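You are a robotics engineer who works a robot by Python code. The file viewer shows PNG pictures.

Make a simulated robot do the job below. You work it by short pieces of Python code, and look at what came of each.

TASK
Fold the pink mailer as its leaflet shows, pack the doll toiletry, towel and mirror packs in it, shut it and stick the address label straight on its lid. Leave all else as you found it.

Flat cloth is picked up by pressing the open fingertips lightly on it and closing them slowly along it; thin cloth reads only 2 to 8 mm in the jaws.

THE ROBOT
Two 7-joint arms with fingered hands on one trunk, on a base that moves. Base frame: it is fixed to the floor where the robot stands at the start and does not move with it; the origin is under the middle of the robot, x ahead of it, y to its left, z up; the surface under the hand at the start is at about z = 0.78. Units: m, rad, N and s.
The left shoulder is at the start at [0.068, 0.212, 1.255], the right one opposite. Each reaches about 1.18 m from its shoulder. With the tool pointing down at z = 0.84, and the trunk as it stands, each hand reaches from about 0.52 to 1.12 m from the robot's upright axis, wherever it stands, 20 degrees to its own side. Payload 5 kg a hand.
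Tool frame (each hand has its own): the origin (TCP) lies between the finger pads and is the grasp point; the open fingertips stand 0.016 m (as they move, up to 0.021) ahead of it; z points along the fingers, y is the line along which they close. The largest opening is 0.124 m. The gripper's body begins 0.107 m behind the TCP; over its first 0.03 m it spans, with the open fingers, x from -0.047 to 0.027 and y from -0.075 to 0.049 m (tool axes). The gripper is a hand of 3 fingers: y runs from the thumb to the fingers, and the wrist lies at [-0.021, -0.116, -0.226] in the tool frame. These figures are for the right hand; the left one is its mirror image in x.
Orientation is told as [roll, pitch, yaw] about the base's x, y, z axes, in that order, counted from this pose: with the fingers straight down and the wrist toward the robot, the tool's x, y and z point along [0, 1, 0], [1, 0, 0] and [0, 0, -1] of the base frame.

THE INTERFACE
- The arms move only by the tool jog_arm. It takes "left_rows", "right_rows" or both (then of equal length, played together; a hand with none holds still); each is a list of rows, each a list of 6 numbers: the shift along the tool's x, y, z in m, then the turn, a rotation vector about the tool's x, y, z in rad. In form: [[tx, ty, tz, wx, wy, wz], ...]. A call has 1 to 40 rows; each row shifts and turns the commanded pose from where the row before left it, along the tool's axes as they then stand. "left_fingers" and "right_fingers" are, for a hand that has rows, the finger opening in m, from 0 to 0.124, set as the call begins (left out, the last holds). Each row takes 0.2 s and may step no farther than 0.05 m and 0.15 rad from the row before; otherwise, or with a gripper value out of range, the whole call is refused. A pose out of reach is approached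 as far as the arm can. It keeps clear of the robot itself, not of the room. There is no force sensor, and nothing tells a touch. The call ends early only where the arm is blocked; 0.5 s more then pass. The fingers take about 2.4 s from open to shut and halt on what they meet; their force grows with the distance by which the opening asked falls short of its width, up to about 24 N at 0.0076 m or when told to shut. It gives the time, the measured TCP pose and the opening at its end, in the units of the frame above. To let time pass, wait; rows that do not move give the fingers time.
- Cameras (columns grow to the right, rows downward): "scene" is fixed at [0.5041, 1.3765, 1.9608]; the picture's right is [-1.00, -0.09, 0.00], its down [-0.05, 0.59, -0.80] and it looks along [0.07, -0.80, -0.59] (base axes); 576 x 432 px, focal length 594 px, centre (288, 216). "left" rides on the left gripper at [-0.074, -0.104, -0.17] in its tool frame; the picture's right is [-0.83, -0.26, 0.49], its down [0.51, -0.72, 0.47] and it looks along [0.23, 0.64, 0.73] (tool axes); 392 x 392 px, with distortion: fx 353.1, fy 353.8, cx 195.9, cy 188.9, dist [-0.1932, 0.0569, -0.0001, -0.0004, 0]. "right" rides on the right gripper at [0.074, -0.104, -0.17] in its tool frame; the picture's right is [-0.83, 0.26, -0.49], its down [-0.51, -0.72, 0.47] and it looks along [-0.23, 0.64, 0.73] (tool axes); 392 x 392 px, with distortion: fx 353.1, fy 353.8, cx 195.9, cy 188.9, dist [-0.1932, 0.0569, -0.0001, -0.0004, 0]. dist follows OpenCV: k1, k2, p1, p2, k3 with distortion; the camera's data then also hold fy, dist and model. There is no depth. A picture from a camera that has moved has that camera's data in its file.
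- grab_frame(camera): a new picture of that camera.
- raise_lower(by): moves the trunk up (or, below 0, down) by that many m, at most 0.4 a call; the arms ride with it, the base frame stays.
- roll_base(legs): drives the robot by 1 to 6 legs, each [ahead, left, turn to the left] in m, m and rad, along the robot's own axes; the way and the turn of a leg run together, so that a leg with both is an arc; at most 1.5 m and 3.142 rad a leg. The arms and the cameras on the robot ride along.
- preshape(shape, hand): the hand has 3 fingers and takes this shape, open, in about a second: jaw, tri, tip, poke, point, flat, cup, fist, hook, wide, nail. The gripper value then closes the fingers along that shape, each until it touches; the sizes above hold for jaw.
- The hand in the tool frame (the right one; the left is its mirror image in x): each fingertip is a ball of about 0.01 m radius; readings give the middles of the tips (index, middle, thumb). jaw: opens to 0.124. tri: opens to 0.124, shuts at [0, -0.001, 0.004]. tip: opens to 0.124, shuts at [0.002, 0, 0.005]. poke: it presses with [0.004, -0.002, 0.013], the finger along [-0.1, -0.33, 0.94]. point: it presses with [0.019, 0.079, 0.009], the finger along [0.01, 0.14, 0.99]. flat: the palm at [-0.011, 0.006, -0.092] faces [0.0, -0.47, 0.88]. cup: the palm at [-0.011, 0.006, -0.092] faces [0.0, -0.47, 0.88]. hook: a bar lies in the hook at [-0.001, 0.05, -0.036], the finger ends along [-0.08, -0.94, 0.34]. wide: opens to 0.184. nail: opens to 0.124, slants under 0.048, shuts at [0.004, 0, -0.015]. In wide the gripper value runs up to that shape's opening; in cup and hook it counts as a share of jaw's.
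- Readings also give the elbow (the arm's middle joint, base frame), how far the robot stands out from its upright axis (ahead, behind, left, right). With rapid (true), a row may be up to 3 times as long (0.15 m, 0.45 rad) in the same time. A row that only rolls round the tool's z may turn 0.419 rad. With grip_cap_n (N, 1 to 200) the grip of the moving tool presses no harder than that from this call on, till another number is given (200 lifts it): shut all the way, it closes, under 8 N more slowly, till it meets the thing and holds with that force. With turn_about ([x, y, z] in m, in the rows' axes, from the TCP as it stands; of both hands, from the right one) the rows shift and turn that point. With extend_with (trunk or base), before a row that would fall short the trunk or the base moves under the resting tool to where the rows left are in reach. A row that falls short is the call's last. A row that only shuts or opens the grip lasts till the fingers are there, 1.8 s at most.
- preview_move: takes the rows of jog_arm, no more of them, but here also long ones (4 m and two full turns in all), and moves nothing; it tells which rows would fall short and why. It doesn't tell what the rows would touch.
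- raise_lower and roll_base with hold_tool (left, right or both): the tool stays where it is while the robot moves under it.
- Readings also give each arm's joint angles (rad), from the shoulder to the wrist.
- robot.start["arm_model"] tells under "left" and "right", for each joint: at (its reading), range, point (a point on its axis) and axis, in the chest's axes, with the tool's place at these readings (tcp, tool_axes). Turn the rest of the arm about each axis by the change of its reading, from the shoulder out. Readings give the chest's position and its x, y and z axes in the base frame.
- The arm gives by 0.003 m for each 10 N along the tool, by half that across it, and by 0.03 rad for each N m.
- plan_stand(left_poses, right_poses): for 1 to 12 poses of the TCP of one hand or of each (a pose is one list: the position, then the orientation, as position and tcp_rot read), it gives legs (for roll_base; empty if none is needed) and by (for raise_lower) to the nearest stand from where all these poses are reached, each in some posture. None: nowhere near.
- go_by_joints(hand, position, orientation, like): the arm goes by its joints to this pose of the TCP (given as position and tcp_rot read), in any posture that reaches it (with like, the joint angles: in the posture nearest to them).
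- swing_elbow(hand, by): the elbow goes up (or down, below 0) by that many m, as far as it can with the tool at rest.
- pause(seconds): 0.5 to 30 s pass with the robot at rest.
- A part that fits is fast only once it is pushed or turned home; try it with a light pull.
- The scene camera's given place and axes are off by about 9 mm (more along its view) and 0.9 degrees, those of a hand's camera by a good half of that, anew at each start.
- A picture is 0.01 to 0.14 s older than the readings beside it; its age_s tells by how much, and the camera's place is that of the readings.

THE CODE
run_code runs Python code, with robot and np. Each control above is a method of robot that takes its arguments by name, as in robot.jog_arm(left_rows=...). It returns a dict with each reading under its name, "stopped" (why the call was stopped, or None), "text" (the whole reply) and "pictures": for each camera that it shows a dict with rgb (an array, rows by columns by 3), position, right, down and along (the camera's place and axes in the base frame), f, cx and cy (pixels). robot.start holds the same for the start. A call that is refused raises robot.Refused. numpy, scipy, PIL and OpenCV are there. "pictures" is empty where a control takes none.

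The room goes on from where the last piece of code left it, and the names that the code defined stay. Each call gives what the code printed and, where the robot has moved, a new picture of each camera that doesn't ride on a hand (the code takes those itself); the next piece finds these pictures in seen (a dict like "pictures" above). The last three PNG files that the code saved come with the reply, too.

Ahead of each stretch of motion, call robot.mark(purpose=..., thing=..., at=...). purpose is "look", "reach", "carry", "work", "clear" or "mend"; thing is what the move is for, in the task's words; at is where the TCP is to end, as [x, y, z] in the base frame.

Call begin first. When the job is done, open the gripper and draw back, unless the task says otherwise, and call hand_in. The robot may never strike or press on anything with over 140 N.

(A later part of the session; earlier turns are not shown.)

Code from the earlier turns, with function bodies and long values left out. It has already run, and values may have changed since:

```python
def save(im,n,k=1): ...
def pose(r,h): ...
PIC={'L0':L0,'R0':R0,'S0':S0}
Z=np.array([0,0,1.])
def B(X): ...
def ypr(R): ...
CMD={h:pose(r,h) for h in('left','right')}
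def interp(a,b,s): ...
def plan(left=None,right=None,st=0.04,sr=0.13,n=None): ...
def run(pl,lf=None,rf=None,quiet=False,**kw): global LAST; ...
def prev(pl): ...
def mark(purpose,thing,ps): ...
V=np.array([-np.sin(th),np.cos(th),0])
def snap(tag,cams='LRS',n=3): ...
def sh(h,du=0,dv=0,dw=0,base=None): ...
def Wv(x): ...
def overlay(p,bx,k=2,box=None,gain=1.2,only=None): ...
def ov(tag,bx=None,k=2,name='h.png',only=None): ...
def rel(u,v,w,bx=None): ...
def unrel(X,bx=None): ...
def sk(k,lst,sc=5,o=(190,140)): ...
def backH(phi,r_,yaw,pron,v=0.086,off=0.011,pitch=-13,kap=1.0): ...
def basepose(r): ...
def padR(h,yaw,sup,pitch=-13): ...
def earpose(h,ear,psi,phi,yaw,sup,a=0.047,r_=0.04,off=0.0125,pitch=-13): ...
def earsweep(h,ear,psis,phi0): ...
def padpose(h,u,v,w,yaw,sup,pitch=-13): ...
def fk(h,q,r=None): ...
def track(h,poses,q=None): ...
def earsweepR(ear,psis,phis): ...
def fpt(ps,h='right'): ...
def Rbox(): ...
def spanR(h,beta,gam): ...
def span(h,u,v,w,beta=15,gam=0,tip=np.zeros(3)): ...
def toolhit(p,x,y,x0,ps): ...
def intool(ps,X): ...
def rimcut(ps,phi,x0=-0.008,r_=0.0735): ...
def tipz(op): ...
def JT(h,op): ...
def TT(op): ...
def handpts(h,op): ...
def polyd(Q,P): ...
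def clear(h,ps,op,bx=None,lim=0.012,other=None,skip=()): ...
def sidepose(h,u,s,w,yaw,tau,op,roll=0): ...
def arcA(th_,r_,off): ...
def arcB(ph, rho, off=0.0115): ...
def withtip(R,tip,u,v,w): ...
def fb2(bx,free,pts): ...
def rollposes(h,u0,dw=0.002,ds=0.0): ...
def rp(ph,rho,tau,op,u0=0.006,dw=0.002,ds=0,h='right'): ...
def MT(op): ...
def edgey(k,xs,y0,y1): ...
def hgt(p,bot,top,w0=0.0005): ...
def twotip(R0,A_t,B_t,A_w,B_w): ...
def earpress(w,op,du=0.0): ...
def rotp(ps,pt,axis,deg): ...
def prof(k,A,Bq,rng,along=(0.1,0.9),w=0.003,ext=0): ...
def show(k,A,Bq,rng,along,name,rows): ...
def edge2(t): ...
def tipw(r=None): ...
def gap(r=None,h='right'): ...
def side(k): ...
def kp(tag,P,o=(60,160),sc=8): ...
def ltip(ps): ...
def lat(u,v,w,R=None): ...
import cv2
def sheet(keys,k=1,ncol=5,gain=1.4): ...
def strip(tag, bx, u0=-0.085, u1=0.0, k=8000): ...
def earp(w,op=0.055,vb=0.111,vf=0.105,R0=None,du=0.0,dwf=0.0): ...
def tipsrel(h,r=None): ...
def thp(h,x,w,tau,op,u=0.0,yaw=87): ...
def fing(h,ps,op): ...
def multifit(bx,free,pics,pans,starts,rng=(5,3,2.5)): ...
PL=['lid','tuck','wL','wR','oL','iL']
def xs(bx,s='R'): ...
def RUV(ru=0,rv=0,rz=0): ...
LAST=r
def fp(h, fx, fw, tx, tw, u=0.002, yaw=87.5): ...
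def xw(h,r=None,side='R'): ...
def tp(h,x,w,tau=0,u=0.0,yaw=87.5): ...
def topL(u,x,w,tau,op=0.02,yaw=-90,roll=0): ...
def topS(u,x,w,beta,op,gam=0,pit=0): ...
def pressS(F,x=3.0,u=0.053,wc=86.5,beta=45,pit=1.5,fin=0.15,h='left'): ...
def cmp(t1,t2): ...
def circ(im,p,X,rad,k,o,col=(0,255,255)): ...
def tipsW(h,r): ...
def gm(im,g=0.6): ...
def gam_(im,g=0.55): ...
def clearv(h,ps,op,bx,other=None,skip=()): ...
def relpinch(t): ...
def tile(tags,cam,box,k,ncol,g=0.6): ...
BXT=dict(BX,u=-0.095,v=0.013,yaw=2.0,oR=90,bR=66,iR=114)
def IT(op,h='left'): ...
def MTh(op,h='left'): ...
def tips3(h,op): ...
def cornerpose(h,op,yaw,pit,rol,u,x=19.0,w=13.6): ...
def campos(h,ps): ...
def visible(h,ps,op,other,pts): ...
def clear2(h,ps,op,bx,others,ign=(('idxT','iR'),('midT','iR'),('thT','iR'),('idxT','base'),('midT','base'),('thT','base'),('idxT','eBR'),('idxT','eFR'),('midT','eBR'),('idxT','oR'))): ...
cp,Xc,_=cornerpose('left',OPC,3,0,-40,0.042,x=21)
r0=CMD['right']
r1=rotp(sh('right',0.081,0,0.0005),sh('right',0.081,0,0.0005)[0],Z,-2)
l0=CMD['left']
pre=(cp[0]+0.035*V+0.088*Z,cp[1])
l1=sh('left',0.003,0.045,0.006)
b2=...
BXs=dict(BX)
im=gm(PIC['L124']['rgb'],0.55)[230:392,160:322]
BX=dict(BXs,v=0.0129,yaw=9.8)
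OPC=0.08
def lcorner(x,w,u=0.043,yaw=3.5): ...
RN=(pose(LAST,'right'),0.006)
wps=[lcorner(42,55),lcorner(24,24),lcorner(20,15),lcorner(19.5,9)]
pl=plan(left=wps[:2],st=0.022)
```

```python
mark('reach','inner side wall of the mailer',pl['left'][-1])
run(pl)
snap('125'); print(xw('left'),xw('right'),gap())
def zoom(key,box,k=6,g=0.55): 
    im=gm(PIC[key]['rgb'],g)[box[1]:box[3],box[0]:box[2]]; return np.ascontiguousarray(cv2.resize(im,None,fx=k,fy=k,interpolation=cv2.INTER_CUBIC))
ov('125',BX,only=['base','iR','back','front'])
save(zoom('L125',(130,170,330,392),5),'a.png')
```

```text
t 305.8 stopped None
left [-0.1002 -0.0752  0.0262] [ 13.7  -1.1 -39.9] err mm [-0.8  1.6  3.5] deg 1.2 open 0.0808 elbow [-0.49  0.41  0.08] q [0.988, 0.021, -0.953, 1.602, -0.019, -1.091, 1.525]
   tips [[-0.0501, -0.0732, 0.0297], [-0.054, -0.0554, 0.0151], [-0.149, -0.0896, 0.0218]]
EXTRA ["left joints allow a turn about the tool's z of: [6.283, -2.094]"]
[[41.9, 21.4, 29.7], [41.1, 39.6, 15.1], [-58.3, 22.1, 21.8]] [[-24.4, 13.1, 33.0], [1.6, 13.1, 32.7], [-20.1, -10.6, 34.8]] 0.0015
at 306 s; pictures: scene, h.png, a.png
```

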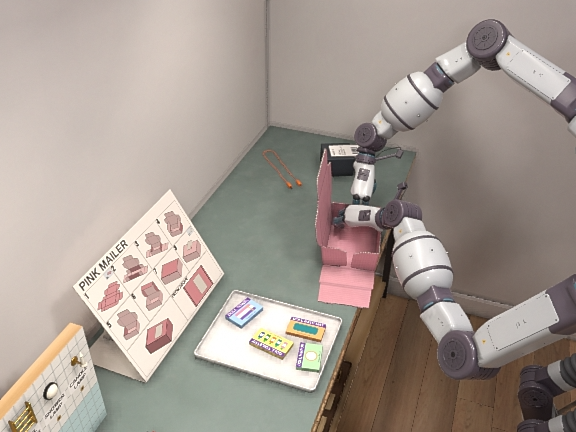

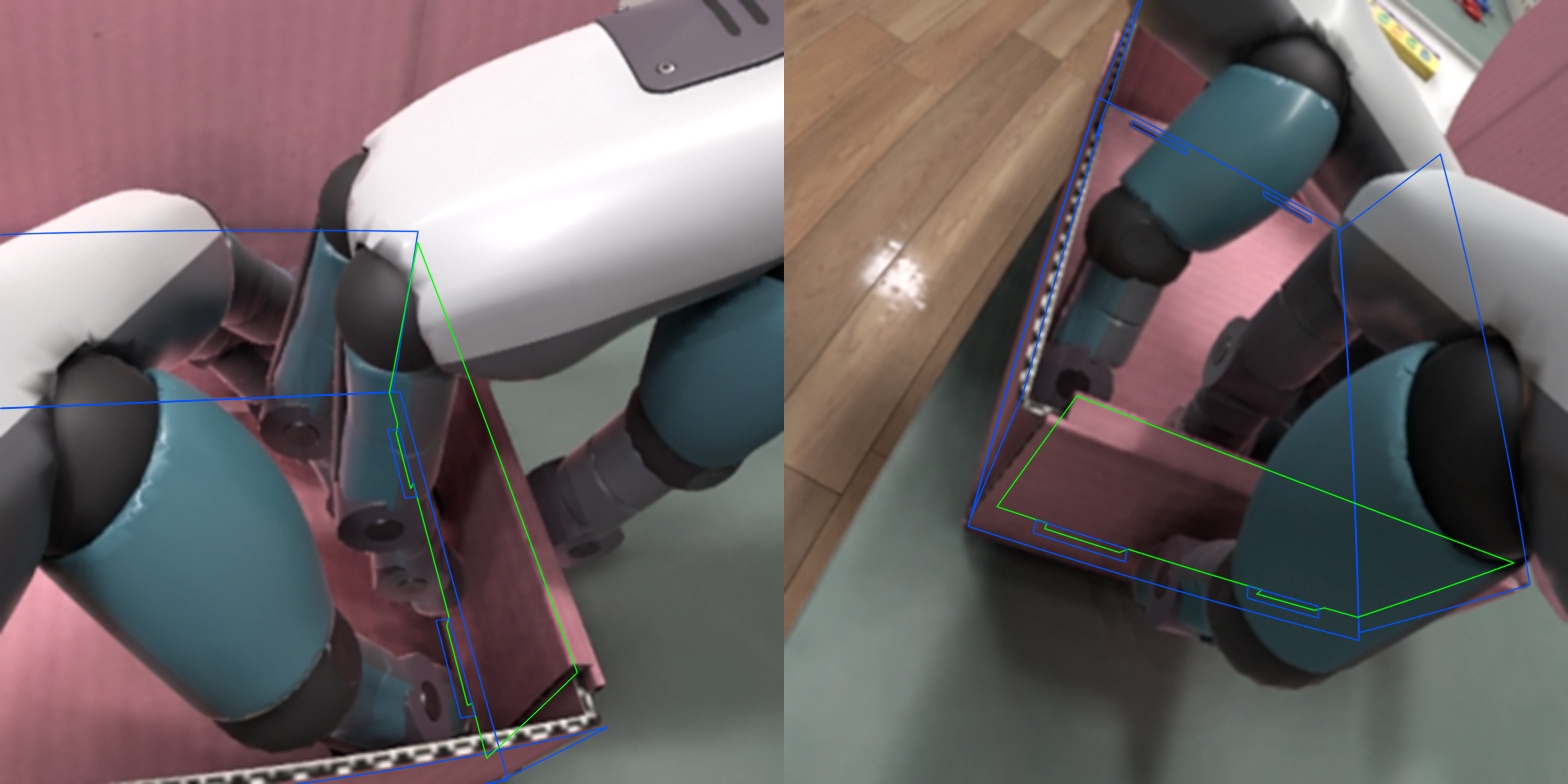

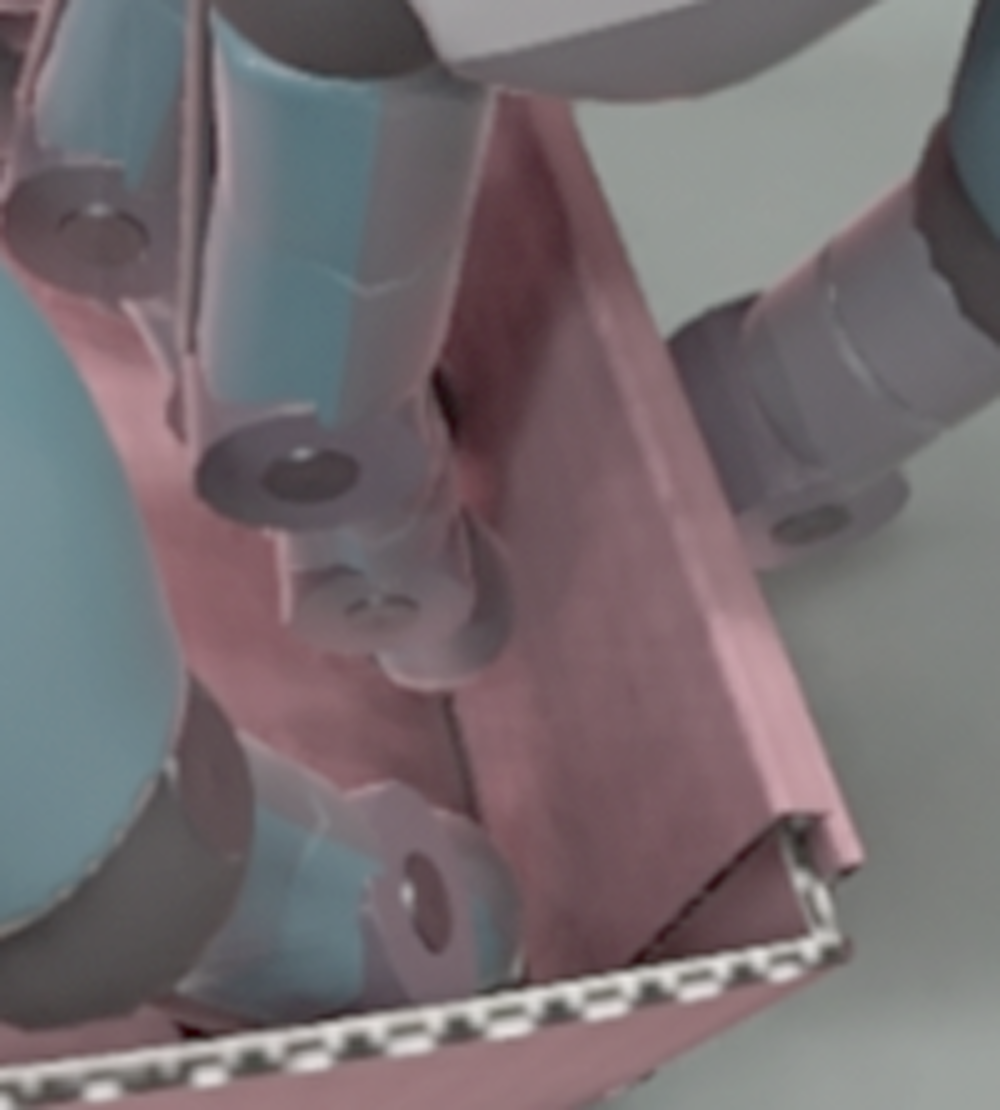

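```python
BX=dict(BX,v=0.0118,u=-0.106); print(xw('right'),xw('left'))
LN=(pose(LAST,'left'),OPC)
r0=CMD['right']
a=tp('right',3.5,35,0,-0.014,98); b=tp('right',3.0,62,0,-0.012,94); c=tp('right',2.0,86,0,-0.008,91); d=tp('right',0,98,0,-0.005,90)
pl={'right':[interp(r0,a,0.5),a,b,c,d],'left':[CMD['left']]*5}
for ps in pl['right']: print(fing('right',ps,0.022),clear('right',ps,0.022,other=LN))
prev(pl)
```

```text
[[-25.7, 14.4, 33.0], [0.3, 14.4, 32.7], [-21.3, -9.3, 34.8]] [[40.6, 22.8, 29.7], [39.8, 40.9, 15.1], [-59.6, 23.4, 21.8]]
[(np.float64(-0.0121), np.float64(0.0249), np.float64(0.0338)), (np.float64(-0.017), np.float64(-0.0173), np.float64(0.0348))] thT-oR:6 midT-iR:7 midT-eBR:9 idxT-eFR:10 idx-OTHERth:11
[(np.float64(-0.0129), np.float64(0.0247), np.float64(0.0345)), (np.float64(-0.011), np.float64(-0.0178), np.float64(0.0355))] idxT-iR:5 thT-oR:6 idxT-eFR:8 idx-OTHERth:9 midT-eBR:11
[(np.float64(-0.0095), np.float64(0.024), np.float64(0.0615)), (np.float64(-0.0105), np.float64(-0.0184), np.float64(0.0625))] idxT-iR:5 thT-oR:7 idxT-eFR:8 midT-eBR:10 thT-bR:11 mid-OTHERpalm:15
[(np.float64(-0.0044), np.float64(0.0229), np.float64(0.0855)), (np.float64(-0.0076), np.float64(-0.0195), np.float64(0.0865))] idxT-iR:7 idxT-bR:7 thT-oR:11 mid-OTHERpalm:20
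[(np.float64(-0.001), np.float64(0.0208), np.float64(0.0975)), (np.float64(-0.005), np.float64(-0.0215), np.float64(0.0985))] 
every row is in reach
left fingertips at the last pose, as now bent (base frame): [[0.461, -0.201, 0.804], [0.46, -0.182, 0.789], [0.36, -0.191, 0.798]]
right fingertips at the last pose, as now bent (base frame): [[0.405, -0.207, 0.878], [0.43, -0.205, 0.878], [0.412, -0.23, 0.88]]
at 306 s; pictures: scene
```

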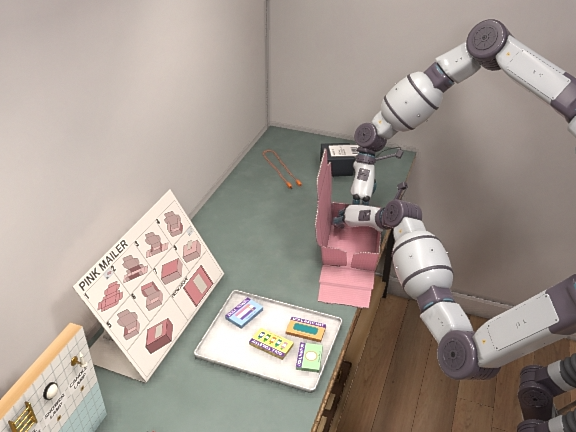

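```python
pl={'right':[r0,interp(r0,a,0.5),a,b,c,d],'left':[CMD['left']]*6}
mark('reach','top of the right side wall',d)
run(pl,rf=0.022)
snap('126'); print(xw('left'),xw('right'),gap())
ov('126',BX,only=['base','iR','oR','back','front'])
save(zoom('L126',(130,170,330,392),5),'a.png')
```

```text
Traceback (most recent call last):
  File "code216", line 4, in <module>
    run(pl,rf=0.022)
    ~~~^^^^^^^^^^^^^
  File "code6", line 50, in run
    r=robot.jog_arm(**k,**kw); LAST=r; LOG.append(r)
Refused: row 2 steps farther than a row can; nothing moved
at 306 s; pictures: scene
```

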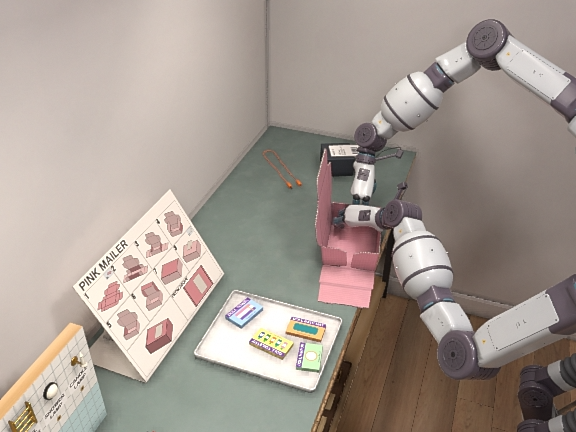

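```python
a=tp('right',3.5,37,0,-0.016,82); b=tp('right',3.0,62,0,-0.013,86); c=tp('right',2.0,86,0,-0.008,89); d=tp('right',0,98,0,-0.005,90)
pl={'right':[r0,interp(r0,a,0.5),a,b,c,d],'left':[CMD['left']]*6}
for ps in pl['right']: print(ypr(ps[1]).round(1),np.round(fing('right',ps,0.022),4).tolist(),clear('right',ps,0.022,other=LN))
mark('reach','top of the right side wall',d)
run(pl,rf=0.022)
snap('126'); print(xw('left'),xw('right'),gap())
ov('126',BX,only=['base','iR','oR','back','front'])
save(zoom('L126',(130,170,330,392),5),'a.png')
```

```text
[89.4  0.   0. ] [[-0.0114, 0.0246, 0.033], [-0.0229, -0.0163, 0.034]] midT-iR:5 thT-oR:5 midT-eBR:7 midT-eFR:8 idx-OTHERth:14
[90.6  0.   0. ] [[-0.0103, 0.0241, 0.0348], [-0.021, -0.017, 0.0358]] midT-iR:4 thT-oR:6 midT-eBR:6 midT-eFR:9 idx-OTHERth:14
[91.8  0.   0. ] [[-0.0091, 0.0235, 0.0365], [-0.019, -0.0178, 0.0375]] midT-iR:4 midT-eBR:6 thT-oR:6 midT-eFR:9 idx-OTHERth:15
[95.8  0.   0. ] [[-0.0076, 0.0235, 0.0615], [-0.0145, -0.0184, 0.0625]] midT-iR:5 midT-eBR:7 thT-oR:7 idxT-eFR:9 thT-bR:11 mid-OTHERpalm:16
[98.8  0.   0. ] [[-0.0036, 0.0227, 0.0855], [-0.0084, -0.0195, 0.0865]] midT-iR:7 midT-bR:7 thT-oR:11 mid-OTHERpalm:21
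[99.8  0.   0. ] [[-0.001, 0.0208, 0.0975], [-0.005, -0.0215, 0.0985]] 
t 309.2 stopped None
right [-0.0928 -0.1042  0.1013] [99.6 -0.1 -0.3] err mm [-1.6 -0.9 -0.7] deg 0.4 open 0.0233 elbow [-0.39 -0.3   0.59] q [-0.71, 2.409, 0.48, 1.417, -0.202, 0.942, 1.213]
   tips [[-0.1046, -0.085, 0.0961], [-0.0803, -0.0822, 0.0965], [-0.0876, -0.1255, 0.0981]]
left [-0.0992 -0.0764  0.0272] [ 13.3  -1.2 -40. ] err mm [0.2 0.4 4.5] deg 1.2 open 0.0802 elbow [-0.5   0.41  0.08] q [0.991, 0.021, -0.953, 1.606, -0.017, -1.089, 1.52]
   tips [[-0.0474, -0.0745, 0.0296], [-0.0516, -0.0563, 0.0138], [-0.1485, -0.0901, 0.0248]]
EXTRA ["left joints allow a turn about the tool's z of: [6.283, -2.094]", "right joints allow a turn about the tool's z of: [3.84, -5.934]"]
[[43.1, 20.9, 29.6], [42.0, 39.7, 13.8], [-59.2, 22.9, 24.8]] [[-15.1, 20.3, 96.1], [9.3, 19.1, 96.5], [-5.3, -22.4, 98.1]] 0.0217
at 309 s; pictures: scene, h.png, a.png
```

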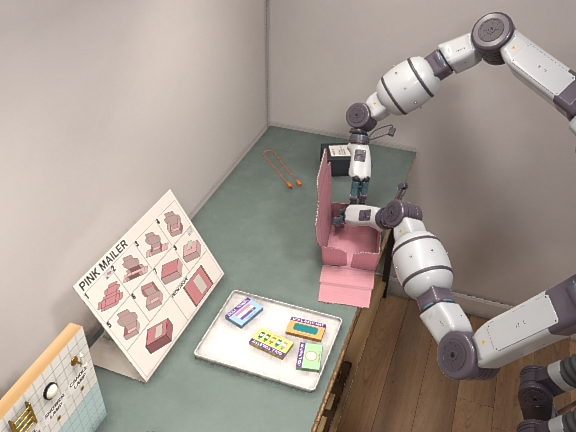

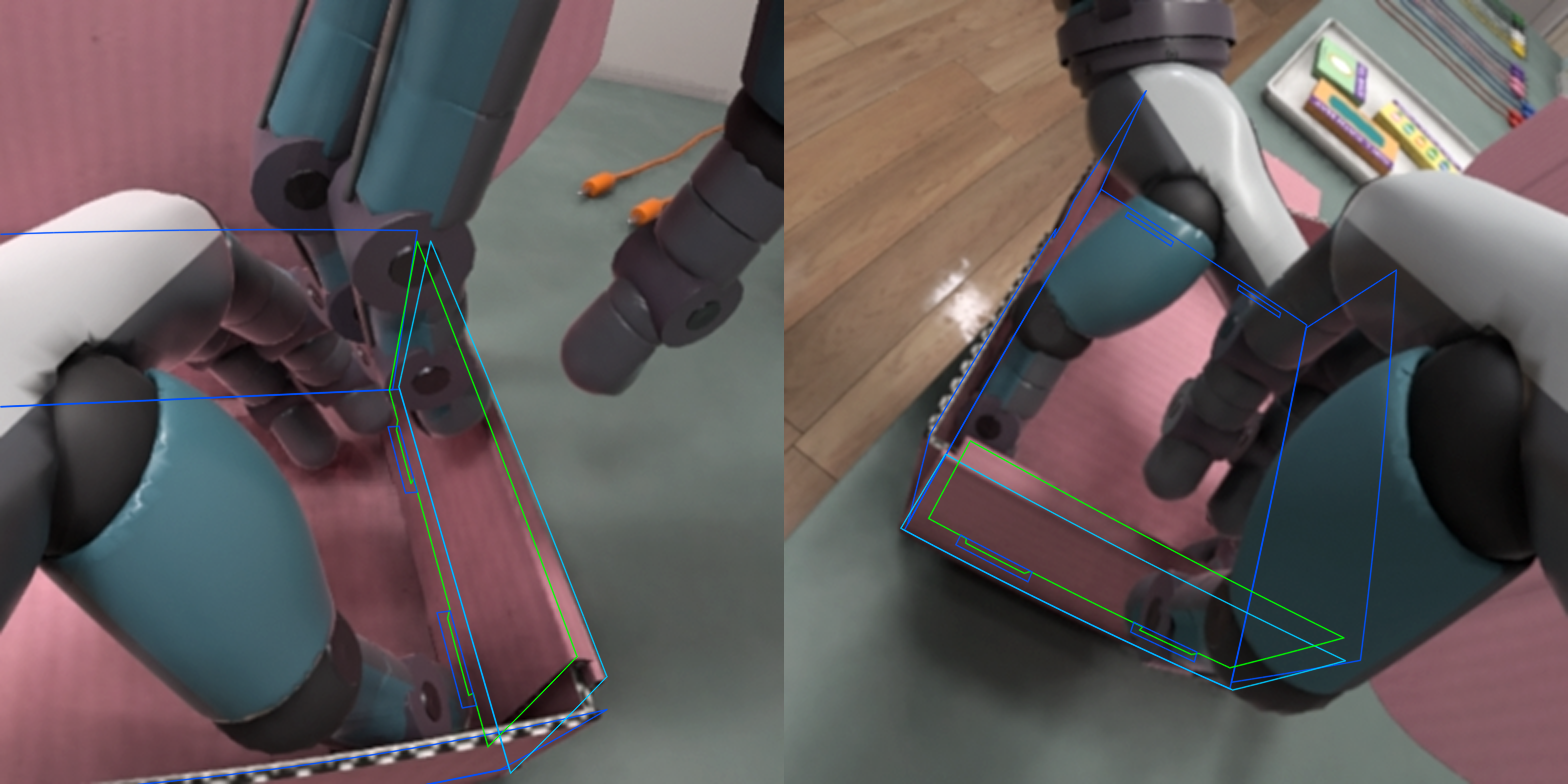

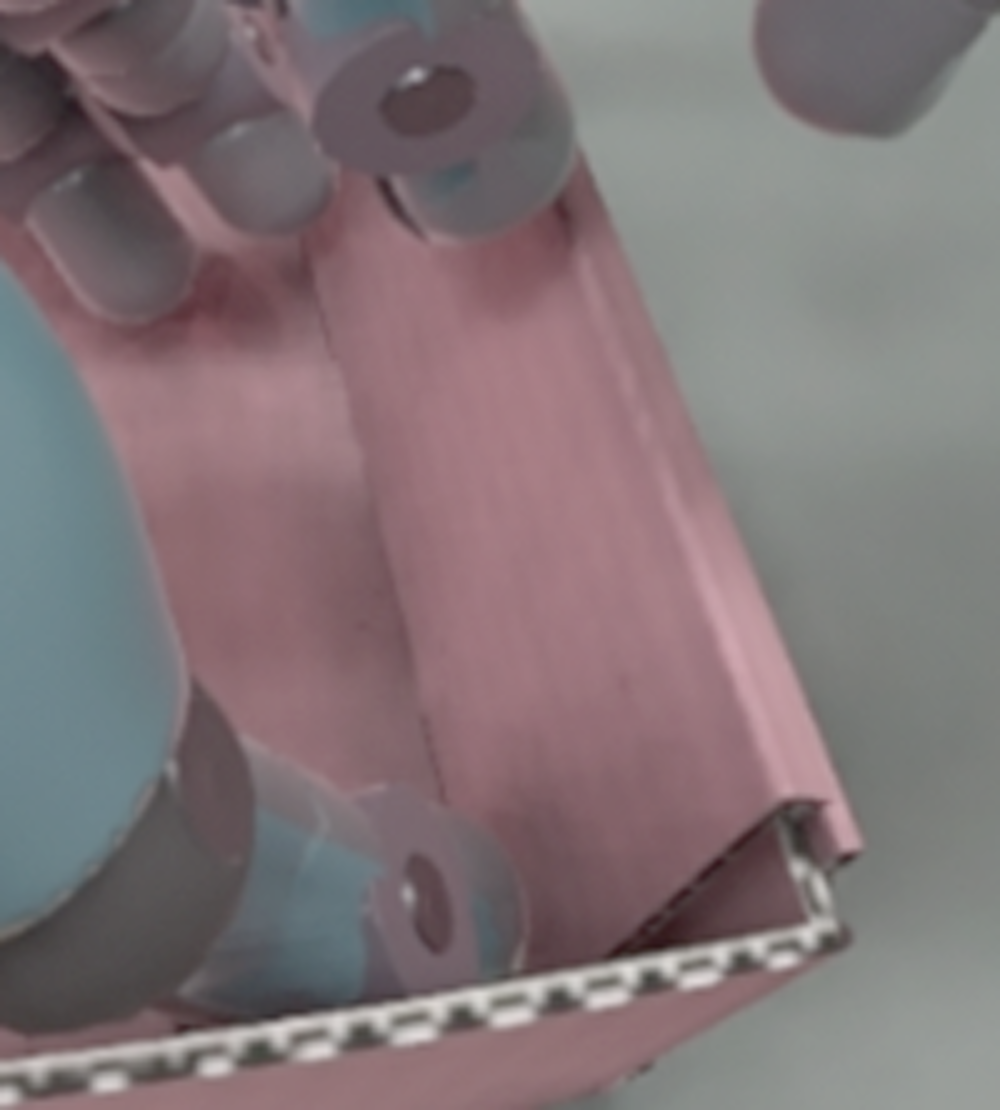

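```python
def rtop(w,x=-2.5,u=-0.004): return tp('right',x,w,0,u,90)
pl={'right':[rtop(98,-1),rtop(96,-2),rtop(92),rtop(87),rtop(82.5)],'left':[CMD['left']]*5}
mark('work','top of the right side wall',pl['right'][-1])
run(pl,rf=0)
snap('127'); print(xw('left'),xw('right'),gap())
ov('127',BX,only=['base','iR','oR','back','front'])
save(np.hstack([zoom('L'+t,(150,170,330,392),5) for t in('126','127')]),'a.png')
```

```text
t 310.7 stopped None
right [-0.0908 -0.1026  0.0919] [99.4 -0.3 -0.2] err mm [-1.   3.1  5.4] deg 0.6 open 0.0002 elbow [-0.39 -0.3   0.58] q [-0.735, 2.412, 0.489, 1.4, -0.195, 0.942, 1.201]
   tips [[-0.1004, -0.1, 0.0868], [-0.0764, -0.0981, 0.0892], [-0.0903, -0.1093, 0.0895]]
left [-0.0996 -0.076   0.0275] [ 13.3  -1.3 -40.1] err mm [-0.1  0.8  4.8] deg 1.3 open 0.0804 elbow [-0.5   0.41  0.08] q [0.991, 0.021, -0.953, 1.602, -0.017, -1.087, 1.52]
   tips [[-0.0477, -0.0742, 0.03], [-0.0522, -0.0561, 0.0148], [-0.1489, -0.0898, 0.025]]
EXTRA ["left joints allow a turn about the tool's z of: [6.283, -2.094]", "right joints allow a turn about the tool's z of: [3.84, -5.934]"]
[[42.8, 21.4, 30.0], [41.5, 39.9, 14.8], [-59.6, 23.2, 25.0]] [[-13.5, 4.9, 86.8], [10.5, 2.7, 89.2], [-5.1, -6.0, 89.5]] -0.0102
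at 311 s; pictures: scene, h.png, a.png
```

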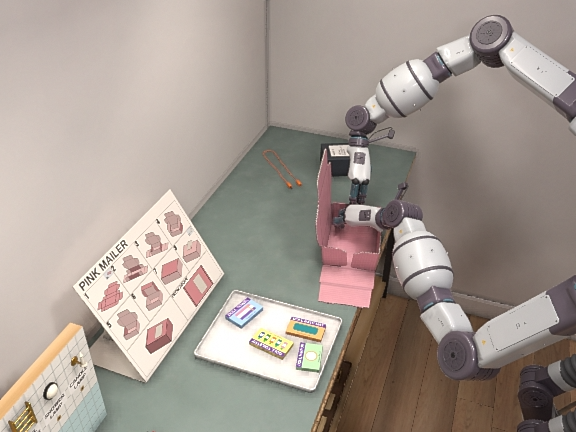

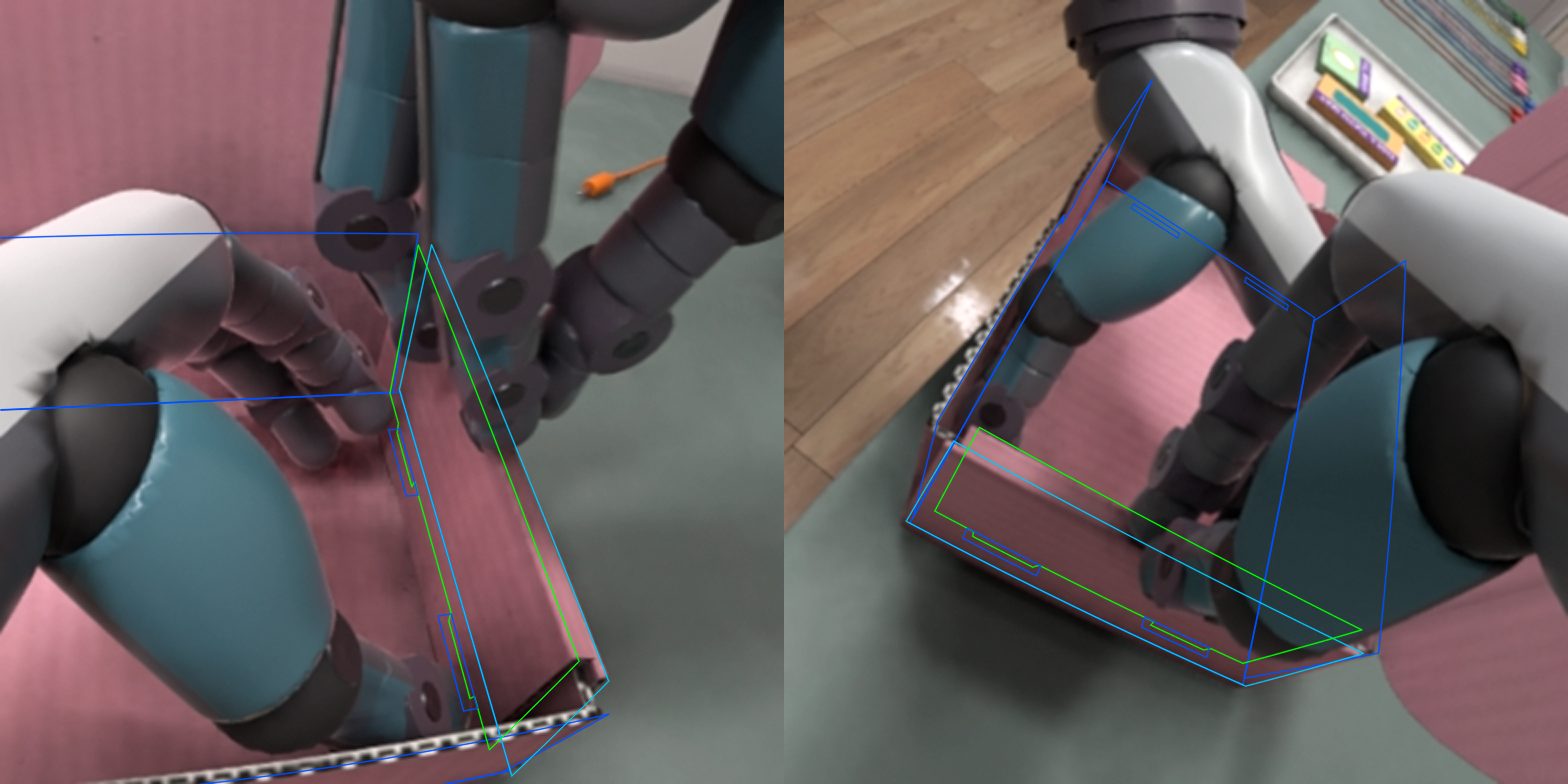

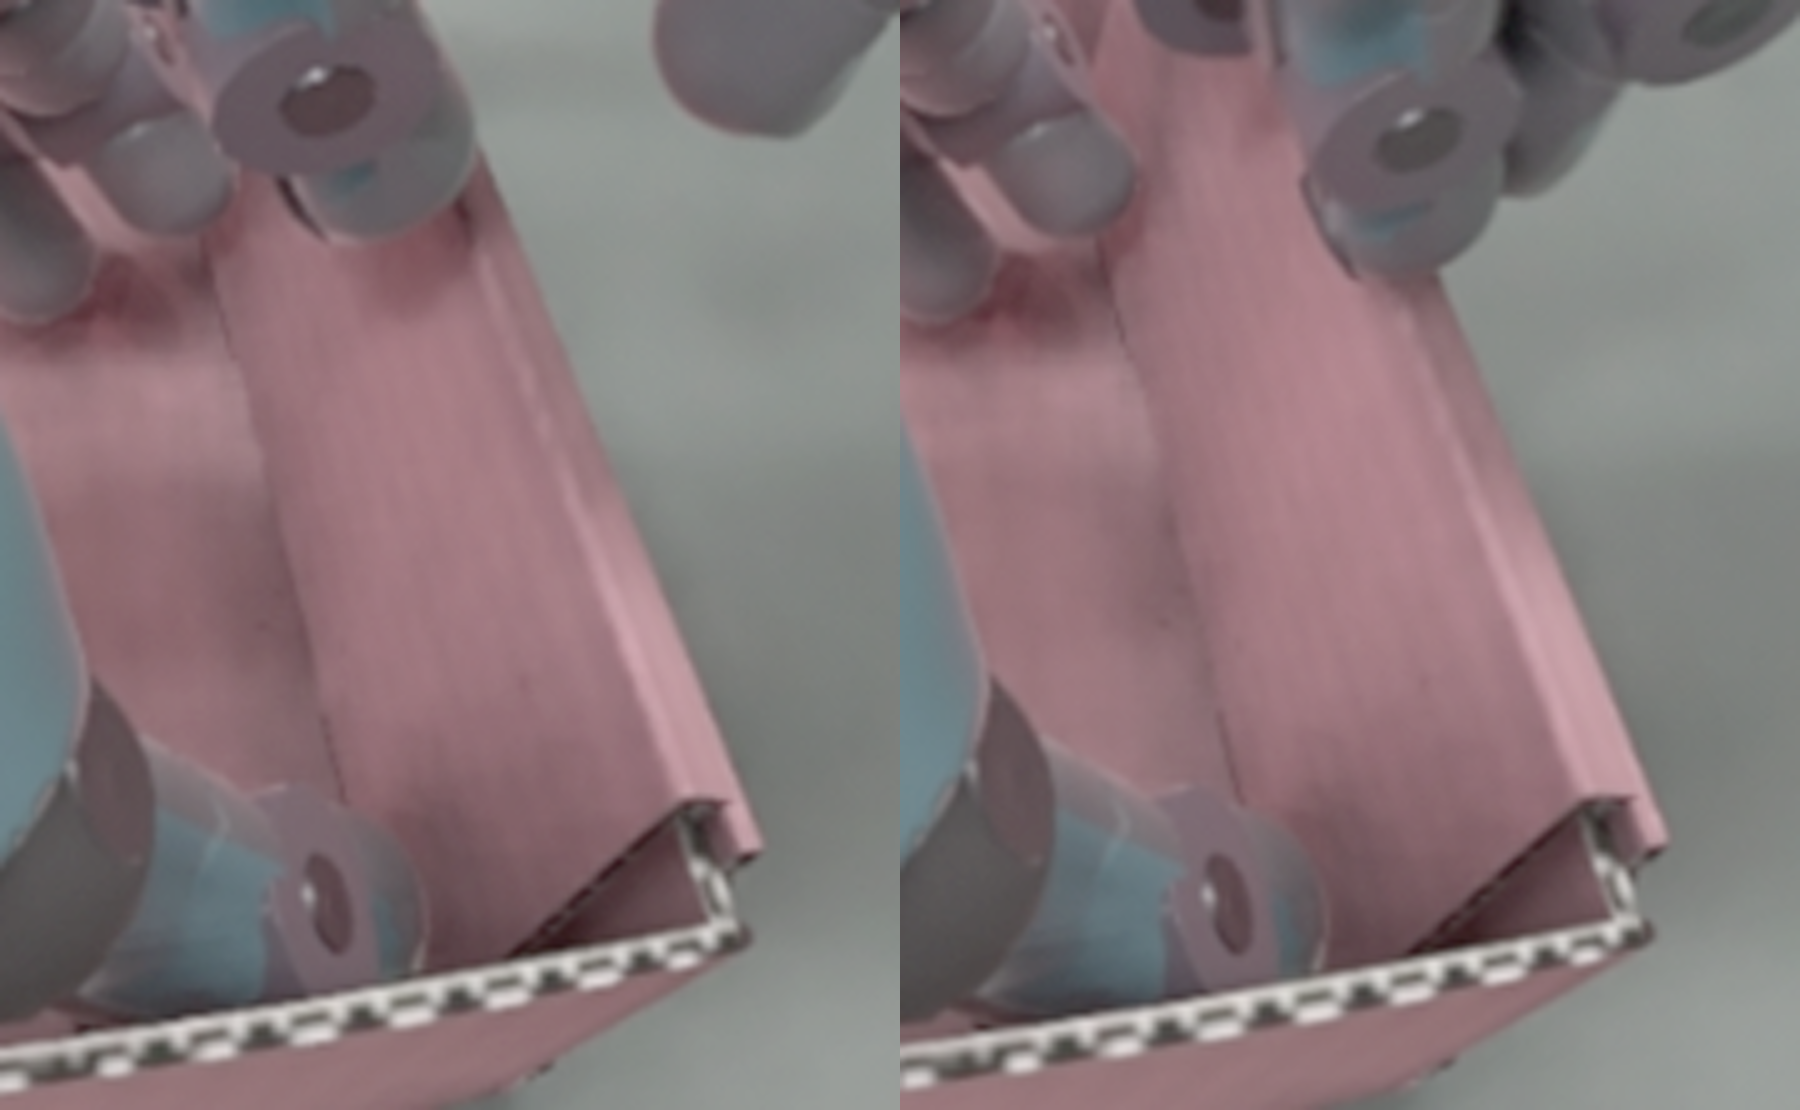

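```python
l0=CMD['left']; X=unrel(B(l0[0]+tips3('left',OPC)@l0[1].T)); print(np.c_[X[:,0]*1000,116+X[:,1]*1000,X[:,2]*1000].round(1).tolist())
pl={'left':[lcorner(20.6,13,0.042,4),lcorner(20,16,0.042,4.2),lcorner(19,16.5,0.042,4.2),lcorner(18.2,16.5,0.042,4.2),lcorner(17.5,16.5,0.042,4.2)],'right':[CMD['right']]*5}
mark('work','inner side wall, out against the ears',pl['left'][-1])
run(pl)
snap('128'); print(xw('left'),xw('right'),gap())
ov('128',BX,only=['base','iR','oR','back','front'])
save(np.hstack([zoom('L'+t,(150,170,330,392),5) for t in('127','128')]),'a.png')
```

```text
[[41.7, 20.8, 25.1], [40.5, 40.0, 9.0], [-58.9, 22.2, 20.1]]
t 312.5 stopped None
left [-0.0999 -0.0799  0.0294] [ 14.2  -0.1 -39.7] err mm [-1.4  0.8 -0.8] deg 0.4 open 0.0745 elbow [-0.49  0.4   0.08] q [0.997, 0.009, -0.955, 1.593, -0.016, -1.112, 1.538]
   tips [[-0.0521, -0.0774, 0.0309], [-0.0553, -0.0606, 0.0158], [-0.145, -0.0921, 0.0268]]
right [-0.0911 -0.1043  0.0919] [99.4 -0.3 -0.1] err mm [-1.3  1.3  5.4] deg 0.6 open 0.0002 elbow [-0.39 -0.3   0.58] q [-0.74, 2.414, 0.489, 1.398, -0.195, 0.942, 1.201]
   tips [[-0.1006, -0.1017, 0.0868], [-0.0773, -0.0988, 0.0885], [-0.088, -0.1125, 0.0893]]
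EXTRA ["left joints allow a turn about the tool's z of: [6.283, -2.094]", "right joints allow a turn about the tool's z of: [3.84, -5.934]"]
[[38.0, 18.9, 30.9], [37.7, 36.1, 15.8], [-56.1, 20.3, 26.8]] [[-14.0, 3.2, 86.8], [9.5, 2.1, 88.5], [-3.4, -9.6, 89.3]] -0.0083
at 312 s; pictures: scene, h.png, a.png
```

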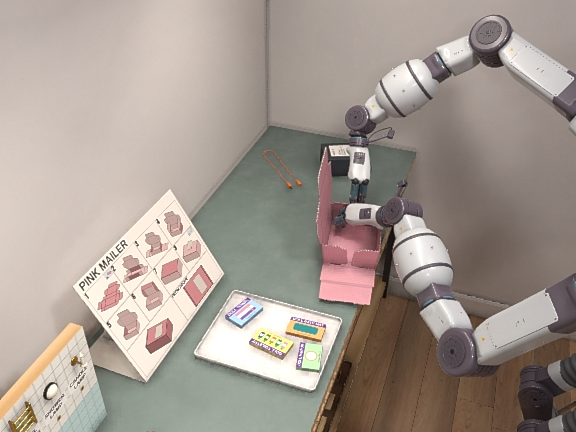

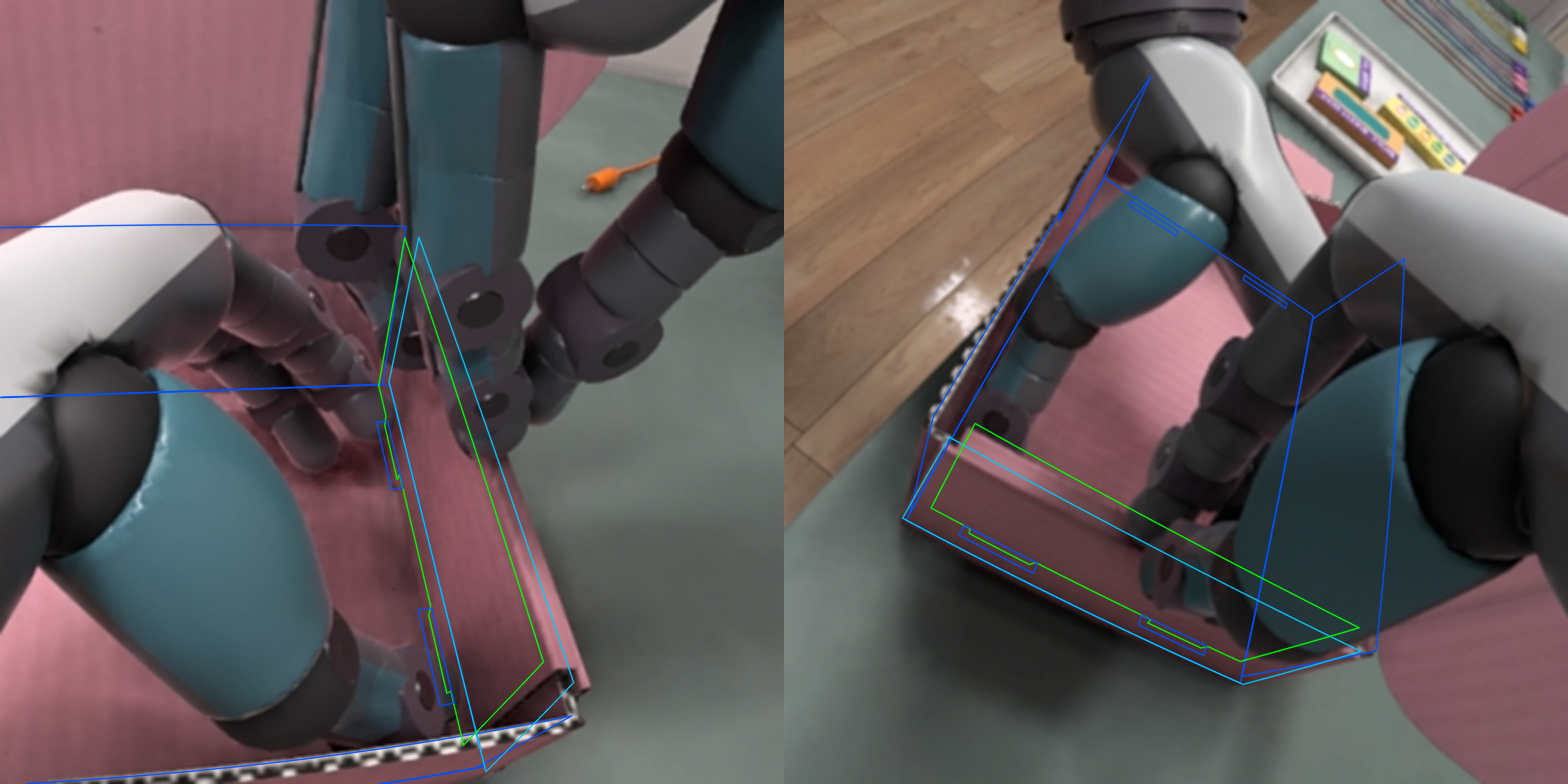

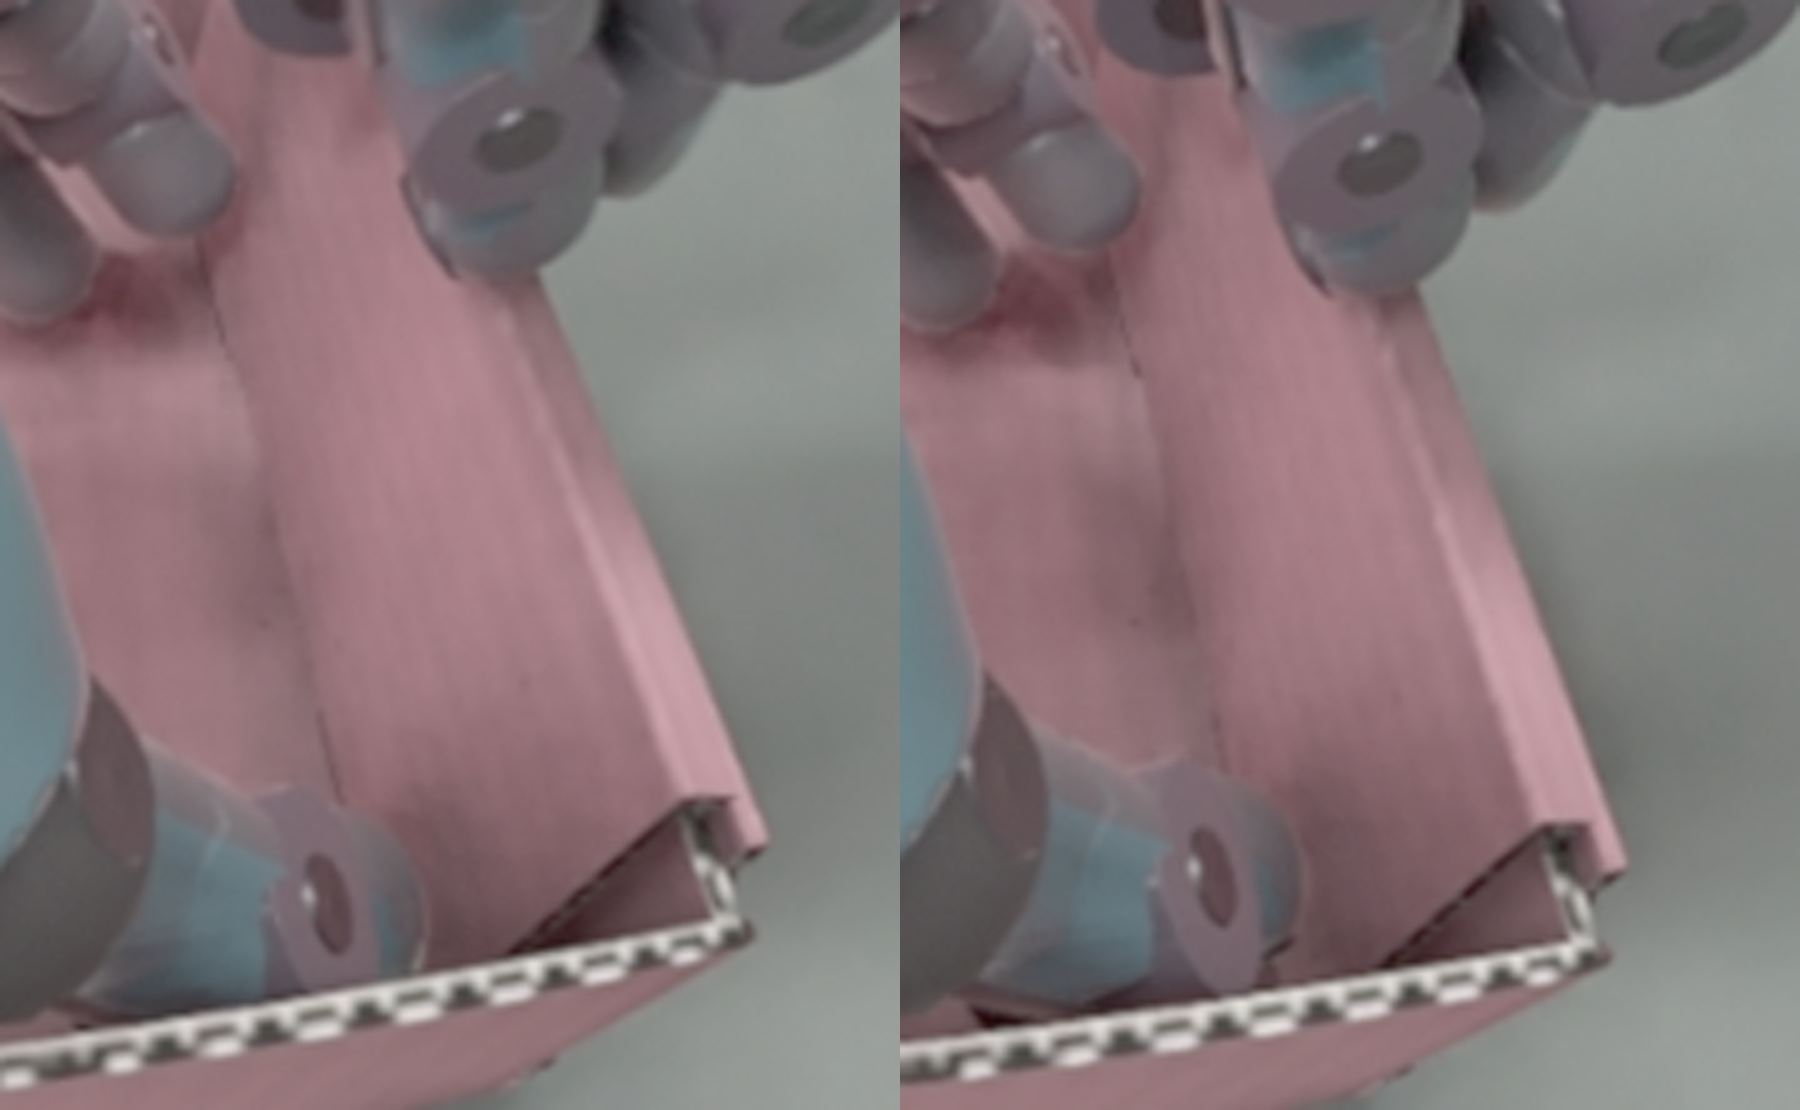

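```python
l0=CMD['left']; r0=CMD['right']
vin=Wv(rel(0,1,0))-Wv(rel(0,0,0)); uin=Wv(rel(1,0,0))-Wv(rel(0,0,0))
def mv(ps,du=0,dv=0,dw=0): 
    vin=Wv(rel(0,1,0))-Wv(rel(0,0,0)); uin=Wv(rel(1,0,0))-Wv(rel(0,0,0))
    return (ps[0]+(du*uin+dv*vin+dw*Z)/1000,ps[1])
pl={'left':[mv(l0,0,-0.5*k) for k in range(1,5)],'right':[mv(r0,0,1.5*s,-2.5*s) for s in(0.5,1,1,1)]}
run(pl)
snap('129'); print(xw('left'),xw('right'),gap())
save(np.hstack([zoom('L'+t,(150,170,330,392),5) for t in('128','129')]),'a.png')
```

```text
t 313.8 stopped None
left [-0.1002 -0.0812  0.0298] [ 14.1  -0.2 -39.8] err mm [-2.   1.5 -0.4] deg 0.3 open 0.0811 elbow [-0.49  0.4   0.08] q [0.997, 0.007, -0.955, 1.592, -0.017, -1.11, 1.536]
   tips [[-0.0497, -0.0787, 0.031], [-0.0539, -0.0602, 0.0168], [-0.1492, -0.0961, 0.0262]]
right [-0.0901 -0.1029  0.0905] [99.6 -0.2 -0.1] err mm [-0.1  1.2  6.5] deg 0.3 open 0.0002 elbow [-0.39 -0.3   0.59] q [-0.742, 2.416, 0.489, 1.396, -0.194, 0.944, 1.201]
   tips [[-0.0991, -0.1011, 0.0855], [-0.0763, -0.0973, 0.0871], [-0.0879, -0.1098, 0.0871]]
EXTRA ["left joints allow a turn about the tool's z of: [6.283, -2.094]", "right joints allow a turn about the tool's z of: [3.84, -5.934]"]
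[[40.1, 17.2, 31.0], [39.1, 36.2, 16.8], [-60.9, 17.1, 26.2]] [[-12.4, 3.6, 85.5], [10.6, 3.4, 87.1], [-2.9, -6.9, 87.1]] -0.0105
at 314 s; pictures: scene, a.png
```

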